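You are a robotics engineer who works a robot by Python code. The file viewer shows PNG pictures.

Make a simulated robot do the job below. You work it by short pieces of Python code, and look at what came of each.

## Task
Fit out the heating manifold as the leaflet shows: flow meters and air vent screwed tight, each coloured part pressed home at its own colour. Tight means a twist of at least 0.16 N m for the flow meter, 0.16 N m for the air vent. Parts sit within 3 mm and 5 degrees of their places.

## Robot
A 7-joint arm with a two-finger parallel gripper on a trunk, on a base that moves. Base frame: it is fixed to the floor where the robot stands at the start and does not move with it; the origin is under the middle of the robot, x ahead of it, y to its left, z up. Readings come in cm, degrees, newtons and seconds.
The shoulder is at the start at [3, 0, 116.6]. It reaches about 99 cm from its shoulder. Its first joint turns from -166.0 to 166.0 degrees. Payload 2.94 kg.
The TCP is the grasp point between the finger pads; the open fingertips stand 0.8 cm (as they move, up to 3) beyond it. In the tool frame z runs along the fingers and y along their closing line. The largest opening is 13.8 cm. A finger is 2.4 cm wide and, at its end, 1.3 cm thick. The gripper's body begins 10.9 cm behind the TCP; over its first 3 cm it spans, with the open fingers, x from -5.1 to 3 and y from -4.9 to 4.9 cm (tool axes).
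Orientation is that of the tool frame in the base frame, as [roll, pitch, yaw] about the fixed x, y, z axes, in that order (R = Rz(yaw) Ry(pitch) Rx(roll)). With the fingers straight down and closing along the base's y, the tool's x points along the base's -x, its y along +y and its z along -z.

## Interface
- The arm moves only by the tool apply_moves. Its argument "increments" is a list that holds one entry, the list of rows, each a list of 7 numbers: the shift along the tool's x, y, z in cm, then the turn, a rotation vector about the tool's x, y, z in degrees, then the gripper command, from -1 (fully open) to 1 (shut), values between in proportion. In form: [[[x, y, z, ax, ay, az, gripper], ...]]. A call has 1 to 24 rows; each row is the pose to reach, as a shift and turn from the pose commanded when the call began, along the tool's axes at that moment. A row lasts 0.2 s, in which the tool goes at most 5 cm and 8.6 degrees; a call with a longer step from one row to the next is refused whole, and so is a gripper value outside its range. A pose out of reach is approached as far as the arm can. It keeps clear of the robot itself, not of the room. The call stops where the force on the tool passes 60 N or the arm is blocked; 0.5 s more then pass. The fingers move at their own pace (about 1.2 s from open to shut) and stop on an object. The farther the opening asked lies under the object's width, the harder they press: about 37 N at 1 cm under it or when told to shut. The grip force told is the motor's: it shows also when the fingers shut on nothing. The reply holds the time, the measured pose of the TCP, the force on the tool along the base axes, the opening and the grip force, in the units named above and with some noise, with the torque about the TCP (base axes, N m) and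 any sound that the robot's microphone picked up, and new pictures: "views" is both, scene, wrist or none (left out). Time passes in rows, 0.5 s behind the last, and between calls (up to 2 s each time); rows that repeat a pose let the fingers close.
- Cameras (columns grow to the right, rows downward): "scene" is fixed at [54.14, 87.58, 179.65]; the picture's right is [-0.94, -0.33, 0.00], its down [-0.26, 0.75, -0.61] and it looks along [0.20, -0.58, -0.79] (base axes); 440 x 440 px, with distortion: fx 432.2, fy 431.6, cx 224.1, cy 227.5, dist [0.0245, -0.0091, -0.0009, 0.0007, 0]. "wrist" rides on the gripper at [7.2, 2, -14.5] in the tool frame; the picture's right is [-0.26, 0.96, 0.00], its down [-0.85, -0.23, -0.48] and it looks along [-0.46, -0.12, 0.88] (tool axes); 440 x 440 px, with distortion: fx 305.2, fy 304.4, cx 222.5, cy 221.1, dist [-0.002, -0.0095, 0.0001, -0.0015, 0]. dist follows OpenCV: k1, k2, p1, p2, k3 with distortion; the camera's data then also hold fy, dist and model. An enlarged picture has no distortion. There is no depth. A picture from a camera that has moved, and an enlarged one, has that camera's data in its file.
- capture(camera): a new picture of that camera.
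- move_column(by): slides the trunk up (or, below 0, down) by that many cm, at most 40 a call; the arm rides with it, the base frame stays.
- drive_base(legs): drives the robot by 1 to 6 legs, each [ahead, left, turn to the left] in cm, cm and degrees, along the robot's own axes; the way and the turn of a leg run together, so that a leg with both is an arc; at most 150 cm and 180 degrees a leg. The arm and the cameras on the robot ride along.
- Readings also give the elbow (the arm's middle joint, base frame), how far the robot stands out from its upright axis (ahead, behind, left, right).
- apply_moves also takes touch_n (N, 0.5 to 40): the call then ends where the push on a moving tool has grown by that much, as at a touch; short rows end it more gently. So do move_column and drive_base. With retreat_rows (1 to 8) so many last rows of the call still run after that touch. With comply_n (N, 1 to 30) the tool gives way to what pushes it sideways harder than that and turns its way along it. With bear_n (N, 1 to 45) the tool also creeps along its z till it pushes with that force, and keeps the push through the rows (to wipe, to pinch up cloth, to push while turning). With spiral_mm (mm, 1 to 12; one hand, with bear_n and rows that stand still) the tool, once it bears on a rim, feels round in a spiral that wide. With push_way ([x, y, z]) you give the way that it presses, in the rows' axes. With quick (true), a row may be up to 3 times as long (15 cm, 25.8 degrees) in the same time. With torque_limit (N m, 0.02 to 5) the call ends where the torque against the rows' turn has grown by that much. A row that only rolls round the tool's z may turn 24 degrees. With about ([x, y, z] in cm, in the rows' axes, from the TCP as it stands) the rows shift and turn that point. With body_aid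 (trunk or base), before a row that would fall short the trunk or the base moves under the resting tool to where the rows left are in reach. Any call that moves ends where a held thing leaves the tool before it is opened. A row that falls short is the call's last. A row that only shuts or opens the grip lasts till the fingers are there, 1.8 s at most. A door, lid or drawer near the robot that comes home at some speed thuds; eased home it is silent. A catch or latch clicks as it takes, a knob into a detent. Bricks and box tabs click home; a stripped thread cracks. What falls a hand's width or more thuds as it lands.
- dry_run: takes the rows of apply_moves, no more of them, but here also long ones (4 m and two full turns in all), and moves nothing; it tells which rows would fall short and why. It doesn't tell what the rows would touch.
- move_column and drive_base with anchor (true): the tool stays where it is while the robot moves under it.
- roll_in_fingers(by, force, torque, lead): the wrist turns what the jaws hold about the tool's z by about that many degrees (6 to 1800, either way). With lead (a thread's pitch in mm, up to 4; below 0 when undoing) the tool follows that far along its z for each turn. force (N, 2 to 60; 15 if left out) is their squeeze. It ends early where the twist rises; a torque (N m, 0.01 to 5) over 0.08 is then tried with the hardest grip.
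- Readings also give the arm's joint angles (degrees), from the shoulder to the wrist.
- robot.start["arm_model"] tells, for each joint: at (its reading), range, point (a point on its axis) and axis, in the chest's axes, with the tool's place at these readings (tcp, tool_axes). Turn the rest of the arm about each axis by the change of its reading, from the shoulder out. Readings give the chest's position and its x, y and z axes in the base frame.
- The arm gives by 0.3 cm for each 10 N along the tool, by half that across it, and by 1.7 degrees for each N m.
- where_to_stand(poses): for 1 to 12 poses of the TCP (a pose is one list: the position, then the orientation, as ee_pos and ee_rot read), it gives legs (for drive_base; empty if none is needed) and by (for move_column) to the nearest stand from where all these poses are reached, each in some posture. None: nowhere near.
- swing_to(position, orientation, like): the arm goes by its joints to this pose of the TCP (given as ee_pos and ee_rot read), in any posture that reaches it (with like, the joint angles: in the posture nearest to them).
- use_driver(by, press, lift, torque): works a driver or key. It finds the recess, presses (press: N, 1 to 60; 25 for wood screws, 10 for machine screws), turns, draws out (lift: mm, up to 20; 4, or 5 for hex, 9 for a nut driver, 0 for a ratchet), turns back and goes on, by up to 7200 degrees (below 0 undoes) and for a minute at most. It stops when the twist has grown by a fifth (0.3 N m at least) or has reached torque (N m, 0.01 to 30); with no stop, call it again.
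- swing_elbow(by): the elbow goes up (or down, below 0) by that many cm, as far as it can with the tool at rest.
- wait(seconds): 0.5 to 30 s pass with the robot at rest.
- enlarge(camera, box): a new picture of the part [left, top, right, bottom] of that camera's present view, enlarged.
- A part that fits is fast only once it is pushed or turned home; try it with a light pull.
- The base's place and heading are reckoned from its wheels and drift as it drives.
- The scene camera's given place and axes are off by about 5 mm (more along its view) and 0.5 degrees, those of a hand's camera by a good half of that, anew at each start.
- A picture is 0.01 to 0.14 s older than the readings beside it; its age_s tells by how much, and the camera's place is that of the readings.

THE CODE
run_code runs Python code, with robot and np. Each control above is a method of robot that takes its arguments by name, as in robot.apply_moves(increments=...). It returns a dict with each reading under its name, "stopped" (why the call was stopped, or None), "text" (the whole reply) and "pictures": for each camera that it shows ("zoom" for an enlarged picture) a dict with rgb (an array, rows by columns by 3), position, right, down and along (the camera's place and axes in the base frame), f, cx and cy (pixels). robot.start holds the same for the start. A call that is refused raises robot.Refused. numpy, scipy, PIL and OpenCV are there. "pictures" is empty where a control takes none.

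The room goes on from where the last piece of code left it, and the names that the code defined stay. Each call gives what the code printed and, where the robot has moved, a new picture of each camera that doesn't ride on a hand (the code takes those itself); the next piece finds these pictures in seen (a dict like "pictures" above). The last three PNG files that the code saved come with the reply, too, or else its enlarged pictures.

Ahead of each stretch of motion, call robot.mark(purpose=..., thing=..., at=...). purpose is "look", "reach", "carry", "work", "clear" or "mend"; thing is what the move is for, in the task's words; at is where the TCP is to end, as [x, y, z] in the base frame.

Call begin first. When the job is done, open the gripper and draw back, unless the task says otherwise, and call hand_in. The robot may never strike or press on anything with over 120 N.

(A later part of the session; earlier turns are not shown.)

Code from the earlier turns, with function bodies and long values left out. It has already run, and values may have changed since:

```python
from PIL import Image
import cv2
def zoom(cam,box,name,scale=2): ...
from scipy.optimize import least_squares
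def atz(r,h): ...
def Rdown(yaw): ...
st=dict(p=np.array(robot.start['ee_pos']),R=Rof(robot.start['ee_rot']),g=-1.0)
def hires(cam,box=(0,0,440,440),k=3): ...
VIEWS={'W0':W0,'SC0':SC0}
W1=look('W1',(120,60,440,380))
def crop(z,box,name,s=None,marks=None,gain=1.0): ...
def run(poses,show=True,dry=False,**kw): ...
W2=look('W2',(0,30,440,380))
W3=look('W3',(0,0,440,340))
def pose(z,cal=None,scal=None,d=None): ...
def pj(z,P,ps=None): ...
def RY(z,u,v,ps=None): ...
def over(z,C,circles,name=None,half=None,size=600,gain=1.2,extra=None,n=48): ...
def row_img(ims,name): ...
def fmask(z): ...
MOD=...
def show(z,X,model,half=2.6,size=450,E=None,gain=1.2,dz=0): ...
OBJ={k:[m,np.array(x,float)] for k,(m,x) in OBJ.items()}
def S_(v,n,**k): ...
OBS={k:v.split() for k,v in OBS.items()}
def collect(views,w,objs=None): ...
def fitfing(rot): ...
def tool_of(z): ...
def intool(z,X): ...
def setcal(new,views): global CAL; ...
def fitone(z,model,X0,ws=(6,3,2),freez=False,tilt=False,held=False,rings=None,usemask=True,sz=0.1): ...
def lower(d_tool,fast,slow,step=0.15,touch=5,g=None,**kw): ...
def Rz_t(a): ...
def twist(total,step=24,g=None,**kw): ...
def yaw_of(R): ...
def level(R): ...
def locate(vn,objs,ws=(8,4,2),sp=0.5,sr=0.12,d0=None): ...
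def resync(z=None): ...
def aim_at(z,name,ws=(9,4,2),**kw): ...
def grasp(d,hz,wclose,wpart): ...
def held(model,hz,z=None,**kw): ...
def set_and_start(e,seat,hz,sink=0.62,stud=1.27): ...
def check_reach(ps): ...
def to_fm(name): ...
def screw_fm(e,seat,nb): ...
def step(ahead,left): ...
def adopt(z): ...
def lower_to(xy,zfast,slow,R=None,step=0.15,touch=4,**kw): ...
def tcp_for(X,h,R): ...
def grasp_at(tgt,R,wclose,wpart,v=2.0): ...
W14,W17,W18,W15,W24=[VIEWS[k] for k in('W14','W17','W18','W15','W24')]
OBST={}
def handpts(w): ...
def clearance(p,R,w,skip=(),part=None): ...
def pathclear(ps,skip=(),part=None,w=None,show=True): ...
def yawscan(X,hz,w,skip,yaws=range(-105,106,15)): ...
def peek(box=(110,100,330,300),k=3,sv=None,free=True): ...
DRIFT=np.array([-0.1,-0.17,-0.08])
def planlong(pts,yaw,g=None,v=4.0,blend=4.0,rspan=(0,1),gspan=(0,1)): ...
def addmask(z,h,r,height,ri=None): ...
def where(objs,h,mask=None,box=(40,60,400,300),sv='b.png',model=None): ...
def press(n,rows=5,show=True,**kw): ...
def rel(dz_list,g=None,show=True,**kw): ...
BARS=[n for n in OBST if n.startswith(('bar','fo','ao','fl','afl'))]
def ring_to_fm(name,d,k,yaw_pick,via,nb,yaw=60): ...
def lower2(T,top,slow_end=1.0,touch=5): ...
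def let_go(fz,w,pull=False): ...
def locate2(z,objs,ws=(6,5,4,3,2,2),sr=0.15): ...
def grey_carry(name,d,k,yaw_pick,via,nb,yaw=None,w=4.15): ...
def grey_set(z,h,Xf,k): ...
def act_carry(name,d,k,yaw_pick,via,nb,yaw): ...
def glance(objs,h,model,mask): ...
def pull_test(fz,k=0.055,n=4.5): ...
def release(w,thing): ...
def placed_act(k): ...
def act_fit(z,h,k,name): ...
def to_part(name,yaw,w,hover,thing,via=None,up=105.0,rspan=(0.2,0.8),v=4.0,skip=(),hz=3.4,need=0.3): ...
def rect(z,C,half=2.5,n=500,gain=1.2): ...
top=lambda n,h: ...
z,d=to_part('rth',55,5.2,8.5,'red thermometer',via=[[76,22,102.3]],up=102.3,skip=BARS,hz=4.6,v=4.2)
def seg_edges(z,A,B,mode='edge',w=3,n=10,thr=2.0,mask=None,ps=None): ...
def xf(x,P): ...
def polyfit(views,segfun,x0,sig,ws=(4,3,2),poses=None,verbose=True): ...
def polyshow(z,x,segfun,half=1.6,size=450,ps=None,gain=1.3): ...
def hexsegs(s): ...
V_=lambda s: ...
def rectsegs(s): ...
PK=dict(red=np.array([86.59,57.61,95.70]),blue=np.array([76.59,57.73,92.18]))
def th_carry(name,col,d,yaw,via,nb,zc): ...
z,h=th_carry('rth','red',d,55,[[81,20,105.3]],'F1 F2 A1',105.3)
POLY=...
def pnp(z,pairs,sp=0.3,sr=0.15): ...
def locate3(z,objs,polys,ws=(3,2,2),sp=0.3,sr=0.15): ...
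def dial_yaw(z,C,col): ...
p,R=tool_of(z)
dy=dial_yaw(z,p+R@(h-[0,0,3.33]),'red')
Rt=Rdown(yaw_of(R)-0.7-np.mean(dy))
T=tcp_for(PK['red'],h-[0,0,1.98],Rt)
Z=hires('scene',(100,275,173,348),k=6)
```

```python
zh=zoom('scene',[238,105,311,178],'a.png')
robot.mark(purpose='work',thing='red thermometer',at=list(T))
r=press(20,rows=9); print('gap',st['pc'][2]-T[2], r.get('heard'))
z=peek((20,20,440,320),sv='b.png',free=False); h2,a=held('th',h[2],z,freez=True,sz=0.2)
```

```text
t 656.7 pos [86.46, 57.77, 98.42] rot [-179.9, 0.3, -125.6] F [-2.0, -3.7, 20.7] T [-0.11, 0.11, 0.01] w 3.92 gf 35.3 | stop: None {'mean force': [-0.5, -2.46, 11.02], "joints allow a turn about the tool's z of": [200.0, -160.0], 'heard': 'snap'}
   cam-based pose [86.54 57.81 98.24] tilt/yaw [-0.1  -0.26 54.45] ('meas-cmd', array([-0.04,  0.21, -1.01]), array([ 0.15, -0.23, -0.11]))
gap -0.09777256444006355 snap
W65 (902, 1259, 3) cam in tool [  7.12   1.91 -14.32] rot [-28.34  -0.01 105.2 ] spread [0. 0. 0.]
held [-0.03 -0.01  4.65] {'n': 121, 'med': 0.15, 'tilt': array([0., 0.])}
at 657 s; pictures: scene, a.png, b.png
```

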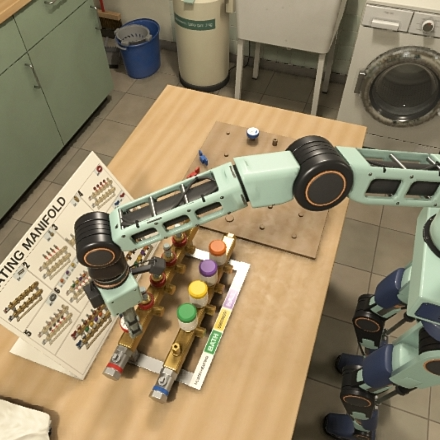

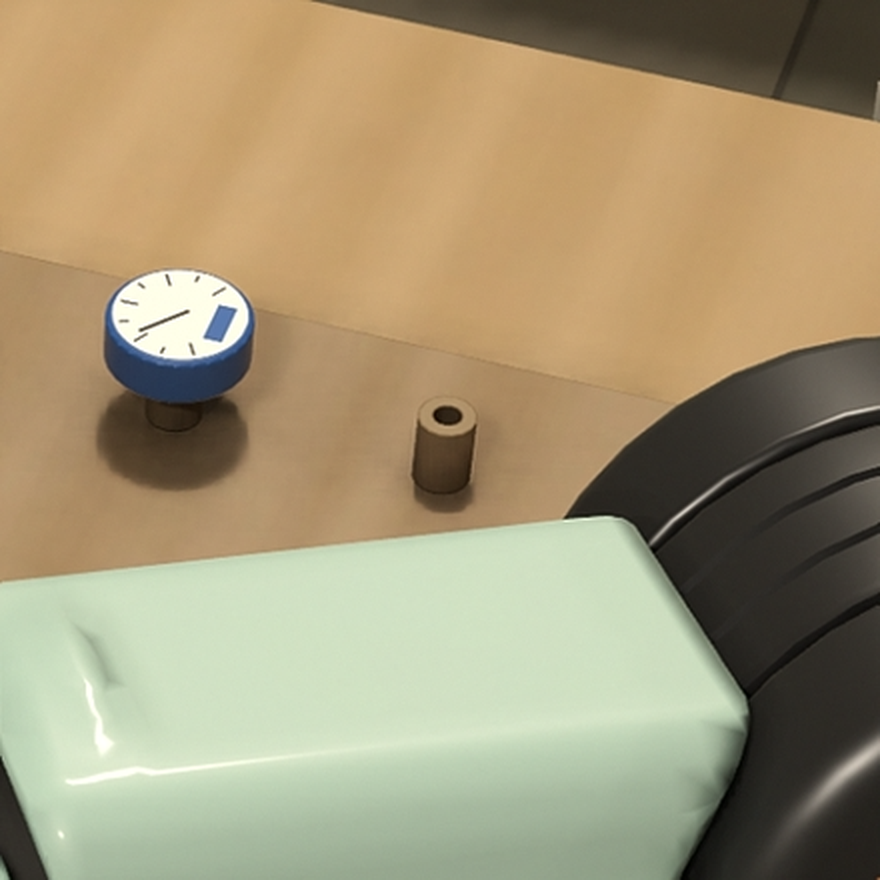

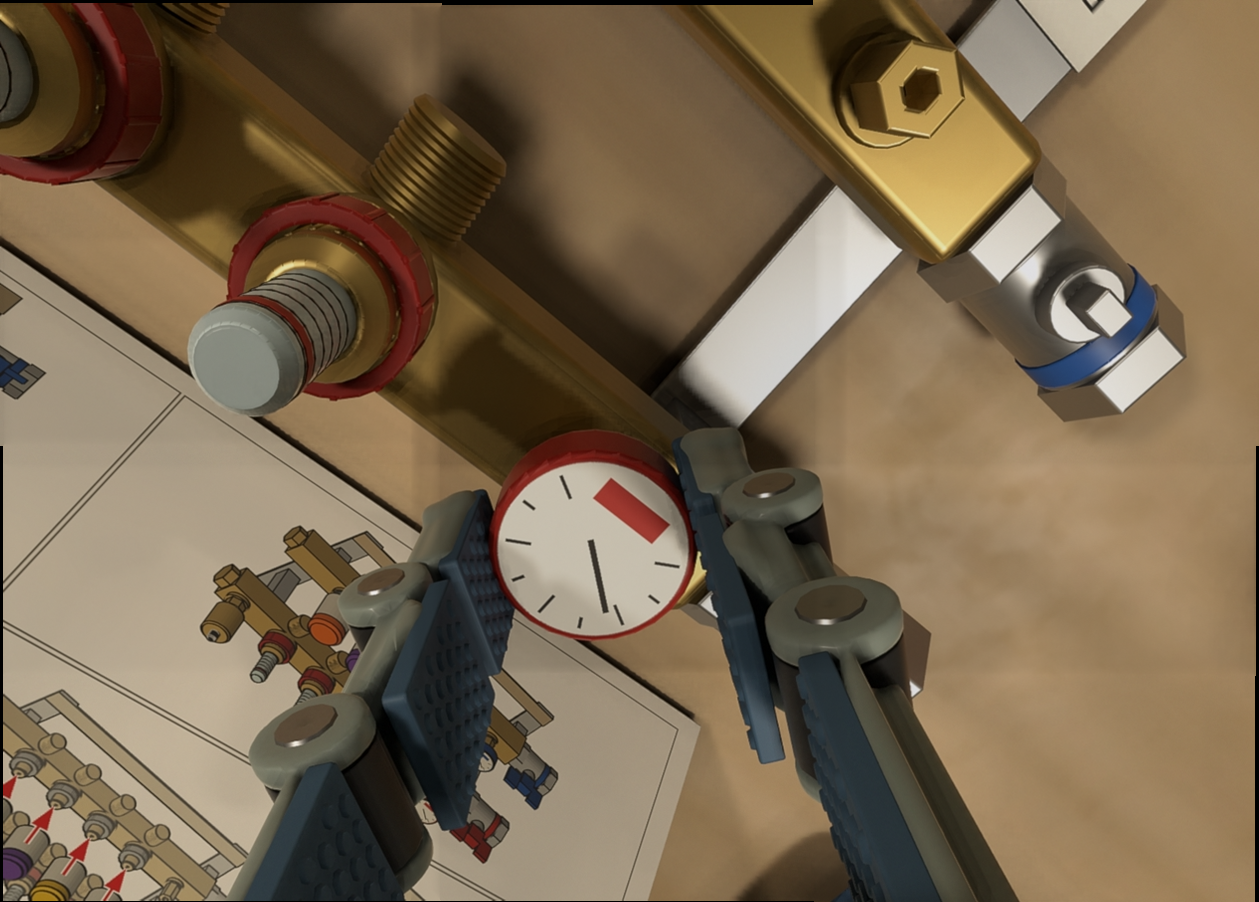

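```python
zc=st['pc'][2]
r,rise=pull_test(20.7,k=0.064,n=4); 
if r['mean force'][2]>-2 and rise<0.12: r=rel([0.2,0.2,0.2,0.2])
assert r['mean force'][2]<-2 and rise<0.2
release(5.2,'red thermometer'); st['pc'][2]=zc-r['mean force'][2]*0.055
OBST['THR']=(PK['red'][0],PK['red'][1],2.0,95.7,97.1); OBJ['THR']=['th',PK['red']-[0,0,2.0]]
z,d=to_part('bth',55,5.2,8.5,'blue thermometer',via=[[81,48,104.3],[81,15,104.3]],up=104.3,skip=BARS,hz=4.6,v=4.9)
```

```text
t 657.8 pos [86.48, 57.79, 98.43] rot [-179.9, -0.1, -125.6] F [3.3, -0.4, -4.6] T [-0.01, -0.1, -0.01] w 3.92 gf 35.1 | stop: None {'mean force': [2.87, -0.9, -5.24], "joints allow a turn about the tool's z of": [200.0, -160.0]}
   cam-based pose [86.5  57.9  98.38] tilt/yaw [-0.04  0.02 54.45] ('meas-cmd', array([-0.08,  0.31,  0.13]), array([-0.04, -0.03, -0.12]))
pull [2.87, -0.9, -5.24] rise 0.08
t 659.5 pos [86.47, 57.79, 98.44] rot [-179.8, 0.0, -125.6] F [0.2, -0.9, 0.1] T [0.05, 0.04, 0.02] w 5.12 gf 0.0 | stop: None {'mean force': [0.24, -0.22, 0.03], "joints allow a turn about the tool's z of": [200.0, -160.0]}
   cam-based pose [86.54 57.92 98.34] tilt/yaw [-0.16 -0.13 54.45] ('meas-cmd', array([-0.04,  0.33,  0.09]), array([ 0.01, -0.2 , -0.11]))
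rows 24 least clearance 0.60 to THR at row 0
t 664.7 pos [83.24, -17.72, 94.04] rot [179.8, -0.4, -124.9] F [-0.3, -0.9, 0.6] T [-0.03, -0.01, 0.02] w 5.12 gf 0.0 | stop: None {"joints allow a turn about the tool's z of": [280.0, -90.0]}
   cam-based pose [ 83.32 -17.73  93.99] tilt/yaw [ 0.09  0.28 55.05] ('meas-cmd', array([-0.16,  0.3 ,  0.41]), array([-0.18,  0.23,  0.05]))
W66 (599, 658, 3) cam in tool [  7.19   1.92 -14.43] rot [-28.53  -0.08 105.3 ] spread [0. 0. 0.]
bth seen at [ 83.52 -18.1   85.09] map [ 83.48 -18.03  85.09] {'n': 31, 'med': 0.85, 'tilt': array([ 0., -0.])} from tool [ 0.04 -0.07 -8.84]
at 665 s; pictures: scene, b.png, a.png
```

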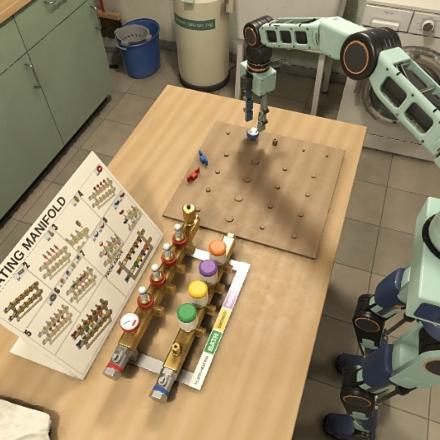

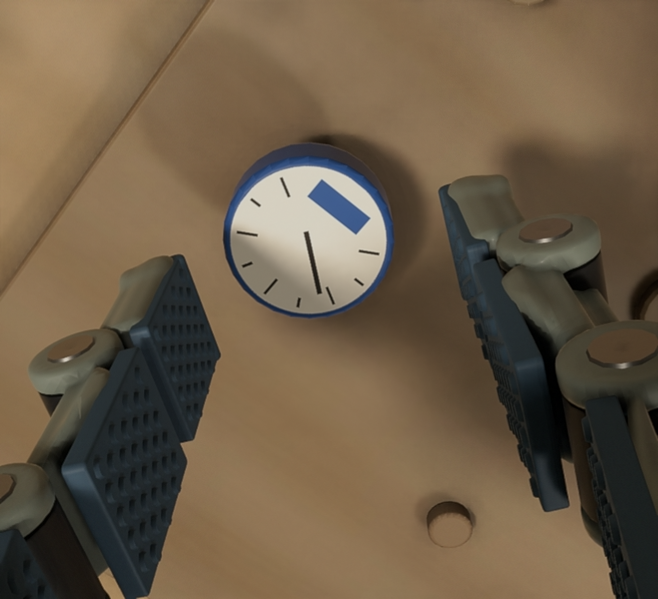

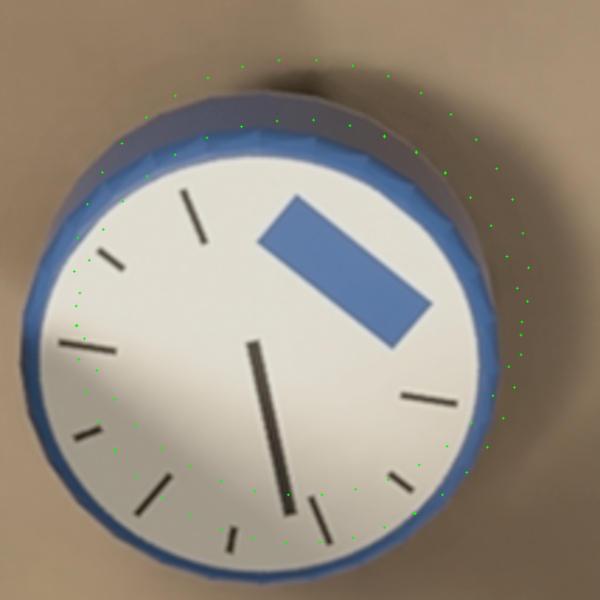

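```python
X0=atz(RY(z,308,240),85.09+3.33)-[0,0,3.33]
Xs,info,a=fitone(z,'th',X0,freez=True,sz=0.08); d=Xs-tool_of(z)[0]; print(Xs,info,d); row_img([a],'a.png')
assert info['n']>120 and info['med']<0.4
st['pc']=st['pc']-(Xs-OBJ['bth'][1])   # back to the map's axes
```

```text
[ 83.97 -18.16  84.99] {'n': 157, 'med': 0.27, 'tilt': array([-0.,  0.])} [ 0.49 -0.13 -8.94]
at 665 s; pictures: a.png
```

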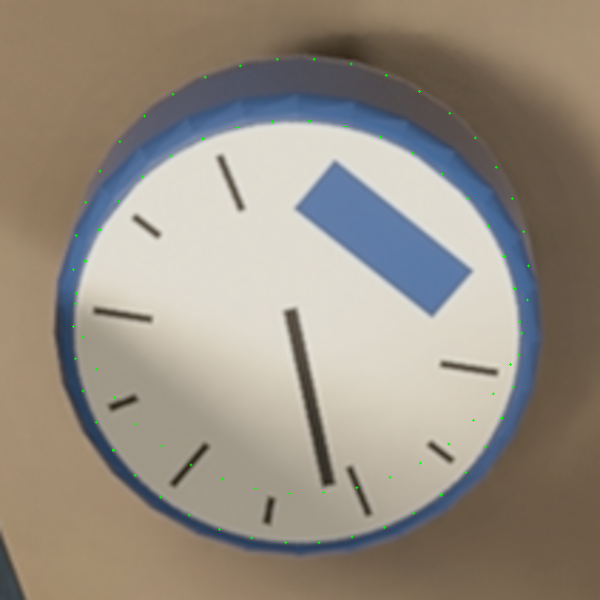

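```python
def th_carry(name,col,d,yaw,via,zc):
    tgt=st['pc']+d+[0,0,4.6]
    r=grasp_at(tgt,Rdown(yaw),2.8,3.95); assert 3.7<r['width']<4.2
    OBST.pop(name,None); X=PK[col]; p=st['pc']
    ps=planlong([[p[0],p[1],99]]+via+[[X[0],X[1],zc],[X[0],X[1],X[2]+7.6]],yaw-0.7,blend=[4]+[5]*len(via)+[1.3],rspan=(0.3,0.8),v=4.4)
    assert pathclear(ps,part=(2.0,2.6,1.3),w=3.95)>0.3 and pathclear(ps[:],part=(0.4,4.7,2.6),w=3.95)>0.3 and check_reach(ps)
    robot.mark(purpose='carry',thing=col+' thermometer',at=[X[0],X[1],X[2]+2.6]); run(ps)
    z=peek((20,20,440,320),sv='b.png',free=False); h,a=held('th',4.62,z,freez=True,sz=0.1); addmask(z,h-[0,0,1.95],2.0,1.4)
    return z,h,a
z,h,a=th_carry('bth','blue',d,55,[[78.5,22,102.8]],102.8)
row_img([a,polyshow(z,*POLY['pb'],size=600),cv2.resize(S_(z['name'],'A1',half=3.5),(600,600))],'a.png')
```

```text
t 666.5 pos [83.83, -17.88, 89.69] rot [179.7, -0.4, -124.9] F [-0.2, -0.6, 0.9] T [-0.01, -0.01, -0.01] w 3.91 gf 36.6 | stop: None {'mean force': [-0.03, 0.08, -0.08], "joints allow a turn about the tool's z of": [270.0, -90.0]}
   cam-based pose [ 83.75 -17.77  89.7 ] tilt/yaw [ 0.11  0.33 55.05] ('meas-cmd', array([0.27, 0.25, 0.02]), array([-0.2 ,  0.28,  0.05]))
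rows 24 least clearance 2.08 to A1 at row 23
rows 24 least clearance 1.65 to A1 at row 18
t 671.8 pos [77.07, 57.84, 99.42] rot [179.8, -0.2, -125.9] F [0.4, -0.5, 0.0] T [0.01, 0.01, 0.0] w 3.91 gf 36.6 | stop: None {"joints allow a turn about the tool's z of": [210.0, -180.0]}
   cam-based pose [77.05 57.82 99.35] tilt/yaw [ 0.13  0.24 54.12] ('meas-cmd', array([ 0.46,  0.09, -0.43]), array([-0.12,  0.24, -0.18]))
W67 (902, 1259, 3) cam in tool [  7.22   1.99 -14.43] rot [-28.36  -0.08 105.23] spread [0. 0. 0.]
held [ 0.03 -0.    4.56] {'n': 128, 'med': 0.25, 'tilt': array([0., 0.])}
at 672 s; pictures: scene, b.png, a.png
```

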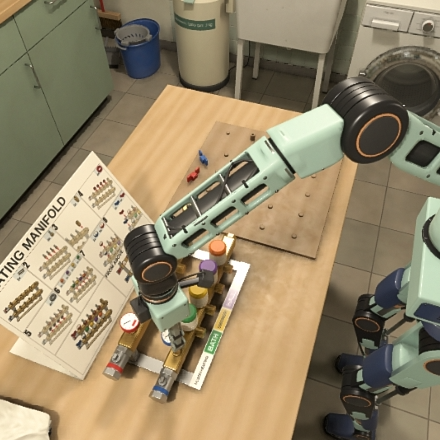

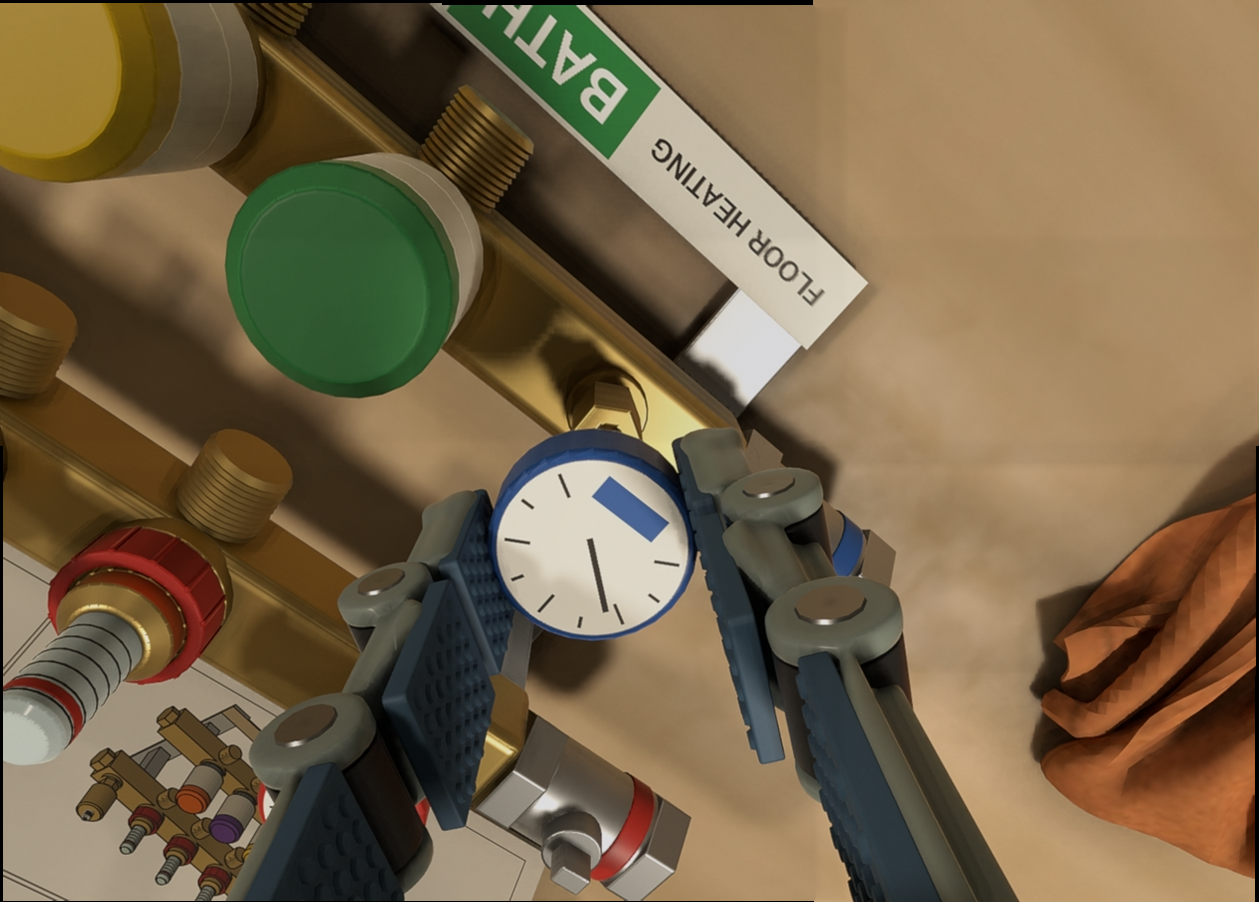

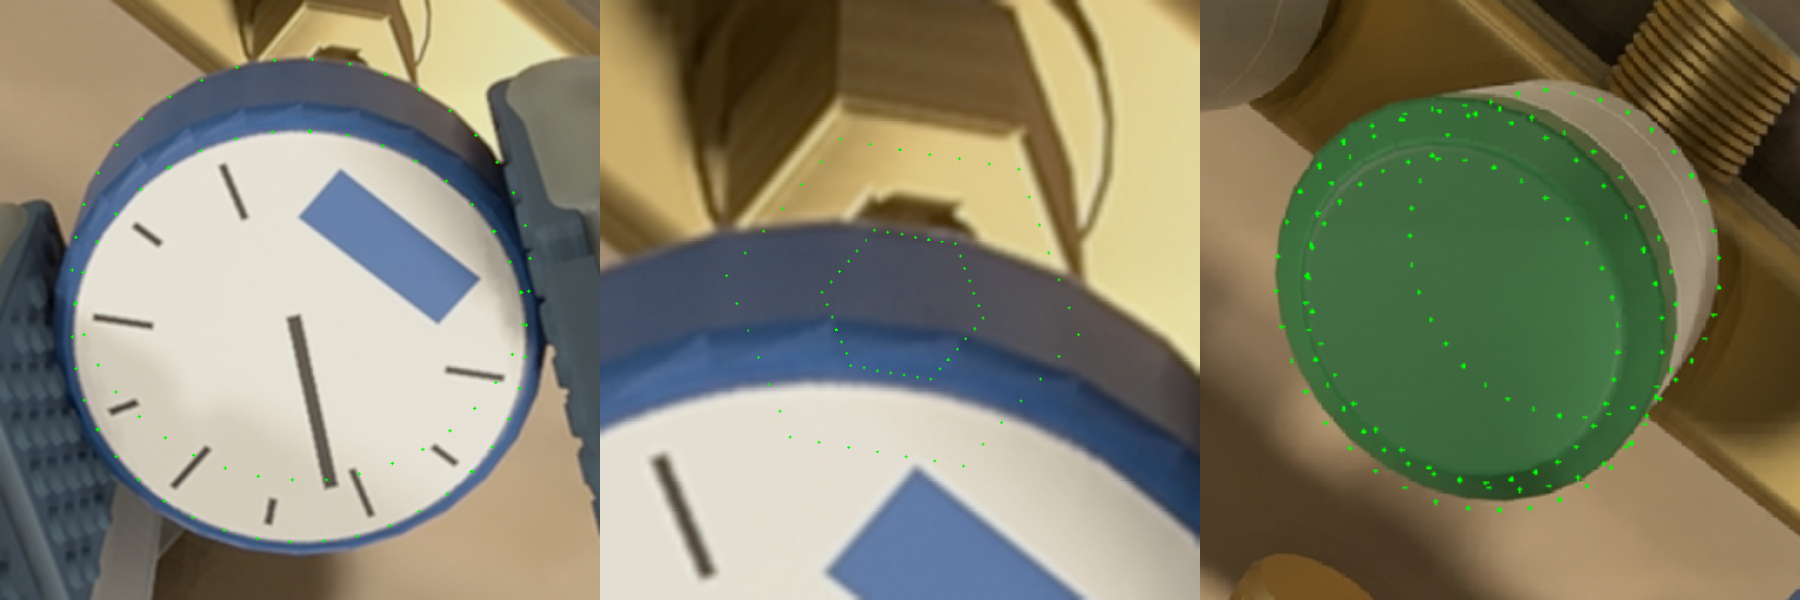

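```python
z['d']=np.r_[DRIFT+[0.13,0.15,0],0,0,0]
locate3(z,'A1 T1','pb sr',ws=(5,4,3,2,2))
row_img([polyshow(z,*POLY['pb']),polyshow(z,*POLY['sr']),S_(z['name'],'A1',half=3.5),S_(z['name'],'T1',half=2.5)],'a.png')
p,R=tool_of(z); dy=dial_yaw(z,p+R@(h-[0,0,3.33]),'blue'); print('dial yaw',dy)
print(polyfit([z],hexsegs,POLY['pb'][0],[.3,.3,.01,.1,.005,.005],ws=(2,2)))
```

```text
located d [-0.01 -0.13 -0.03  0.34 -0.06  0.07] tool [77.03 57.7  99.32] vs cmd [ 0.44 -0.03 -0.46] yaw 54.20 {np.str_('A1'): (182, 0.26), np.str_('T1'): (162, 0.01), np.str_('pb'): (23, 0.51), np.str_('sr'): (40, 0.74)}
dial yaw (np.float64(-0.7478035255710251), np.float64(-0.7358102826350345))
polyfit [76.59 57.75 92.18 -0.7   0.86  0.39] 21 med 0.19
[76.59 57.75 92.18 -0.7   0.86  0.39]
at 672 s; pictures: a.png
```

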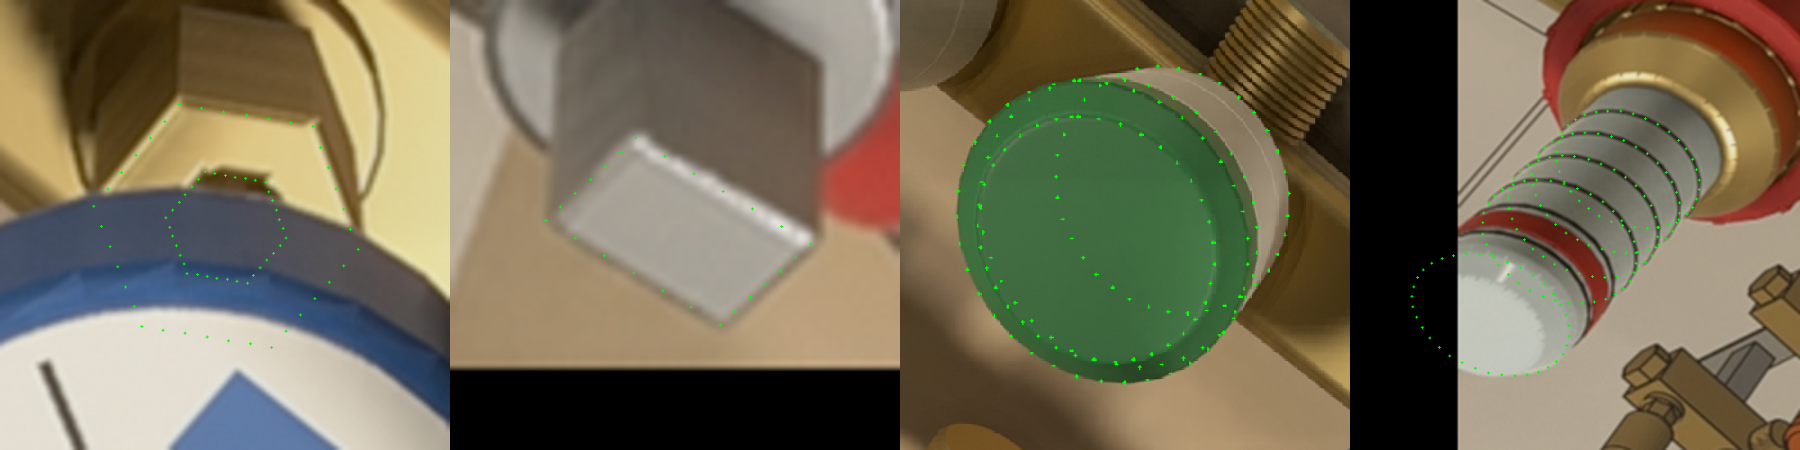

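```python
adopt(z); Rt=Rdown(yaw_of(R)-0.7-np.mean(dy)); h[1]=0
T=tcp_for(PK['blue']+[0,0.01,0],h-[0,0,1.98],Rt); print(T)
r=lower_to(T,T[2]+2.4,2.2,R=Rt,step=0.15,touch=3); st['pc'][2]+=DRIFT[2]; gap=st['pc'][2]-T[2]; print('gap',gap)
assert r['stopped'] and 0.5<gap<1.25
robot.mark(purpose='work',thing='blue thermometer',at=list(T))
r=press(20,rows=9); print('gap',st['pc'][2]-T[2], r.get('heard')); assert 'snap' in str(r.get('heard'))
zc=st['pc'][2]
r,rise=pull_test(r['ft_force'][2],k=0.056,n=4)
assert r['mean force'][2]<-2 and rise<0.2
release(5.2,'blue thermometer'); st['pc'][2]=zc-r['mean force'][2]*0.055
OBST['THB']=(PK['blue'][0],PK['blue'][1],2.0,92.2,93.6); OBJ['THB']=['th',PK['blue']-[0,0,2.0]]
z=peek((20,20,440,320),sv='b.png',free=False)
```

```text
[76.61 57.77 94.76]
t 675.5 pos [76.45, 57.99, 95.87] rot [-179.8, -0.6, -125.8] F [-0.1, 0.8, -2.0] T [0.04, -0.04, 0.05] w 3.91 gf 36.4 | stop: stopped in row 16: the force on the tool changed by as much as was asked; the commanded pose now lies on the row's line, as far along as the tool got {"joints allow a turn about the tool's z of": [220.0, -180.0], 'stopped in row 16': "the force on the tool changed by as much as was asked; the commanded pose now lies on the row's line, as far along as the tool got"}
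   cam-based pose [76.5  57.94 95.83] tilt/yaw [-0.18  0.54 54.11] ('meas-cmd', array([-0.11,  0.17,  0.87]), array([-0.54,  0.17, -0.13]))
gap 1.0106486664656416
t 677.5 pos [76.5, 57.84, 94.81] rot [-179.7, -0.3, -125.9] F [-2.9, -2.7, 20.3] T [-0.03, 0.14, 0.0] w 3.91 gf 37.1 | stop: None {'mean force': [-1.49, -1.15, 11.33], "joints allow a turn about the tool's z of": [220.0, -180.0], 'heard': 'snap'}
   cam-based pose [76.53 57.96 94.72] tilt/yaw [-0.26  0.31 54.11] ('meas-cmd', array([-0.07,  0.19, -1.05]), array([-0.41, -0.03, -0.13]))
gap -0.07409620964814678 snap
t 678.6 pos [76.51, 57.85, 94.82] rot [-179.8, -0.6, -125.8] F [0.4, -0.1, -4.6] T [0.04, -0.02, -0.02] w 3.91 gf 36.6 | stop: None {'mean force': [0.3, 0.86, -4.5], "joints allow a turn about the tool's z of": [220.0, -180.0]}
   cam-based pose [76.54 58.   94.73] tilt/yaw [-0.18  0.51 54.21] ('meas-cmd', array([-0.07,  0.24,  0.05]), array([-0.52,  0.15, -0.03]))
pull [0.3, 0.86, -4.5] rise 0.01
t 679.6 pos [76.53, 57.86, 94.85] rot [-179.8, -0.5, -125.8] F [-0.1, -0.4, 0.4] T [0.04, 0.03, -0.01] w 5.15 gf 0.1 | stop: None {'mean force': [0.07, -0.27, -0.32], "joints allow a turn about the tool's z of": [220.0, -180.0]}
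   cam-based pose [76.57 58.01 94.77] tilt/yaw [-0.19  0.5  54.19] ('meas-cmd', array([-0.04,  0.25,  0.09]), array([-0.51,  0.14, -0.04]))
W68 (902, 1259, 3) cam in tool [  7.05   2.02 -14.43] rot [-28.38   0.02 105.26] spread [0. 0. 0.]
at 680 s; pictures: scene, b.png
```

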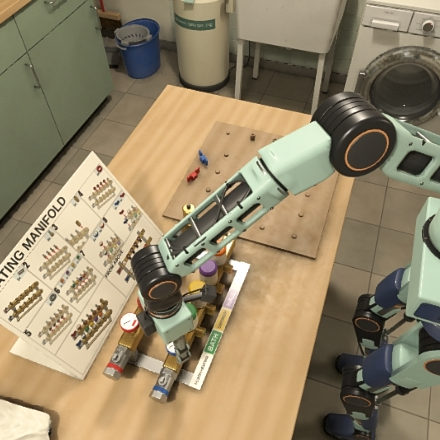

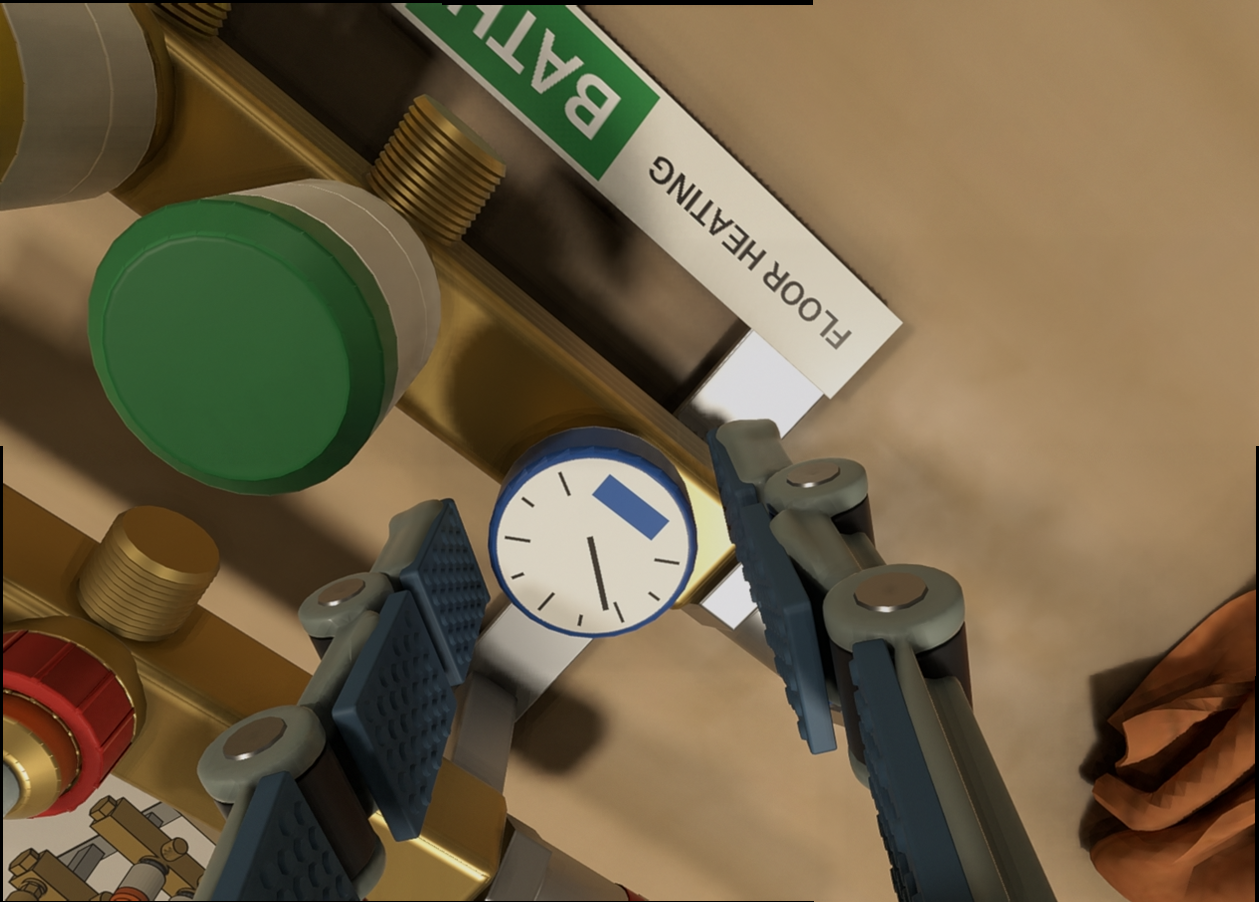

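```python
SC1=hires('scene',(163,130,236,203),k=6)
cR=np.array([94.6,4.9,86.3]); cB=np.array([94.5,-2.5,86.3])
def cc(z,C,half=3.5,size=500): return over(z,C,[],half=half,size=size,extra=[C],gain=1.5)
Image.fromarray(np.vstack([np.hstack([cc(v,cR) for v in(SC1,W1,W2,W24)]),np.hstack([cc(v,cB) for v in(SC1,W1,W3,VIEWS['W19'])])])).save('a.png')
crop(SC1,(0,0,440,440),'b.png',2,gain=1.3)
print([VIEWS[k]['rgb'].shape for k in('W10','W13','W16')])
Image.fromarray(np.hstack([cc(VIEWS[k],C) for k,C in(('W4',cR),('W10',cR),('W13',cR),('W13',cB))])).save('c.png')
```

```text
[(599, 658, 3), (599, 658, 3), (599, 658, 3)]
at 680 s; pictures: a.png, b.png, c.png
```

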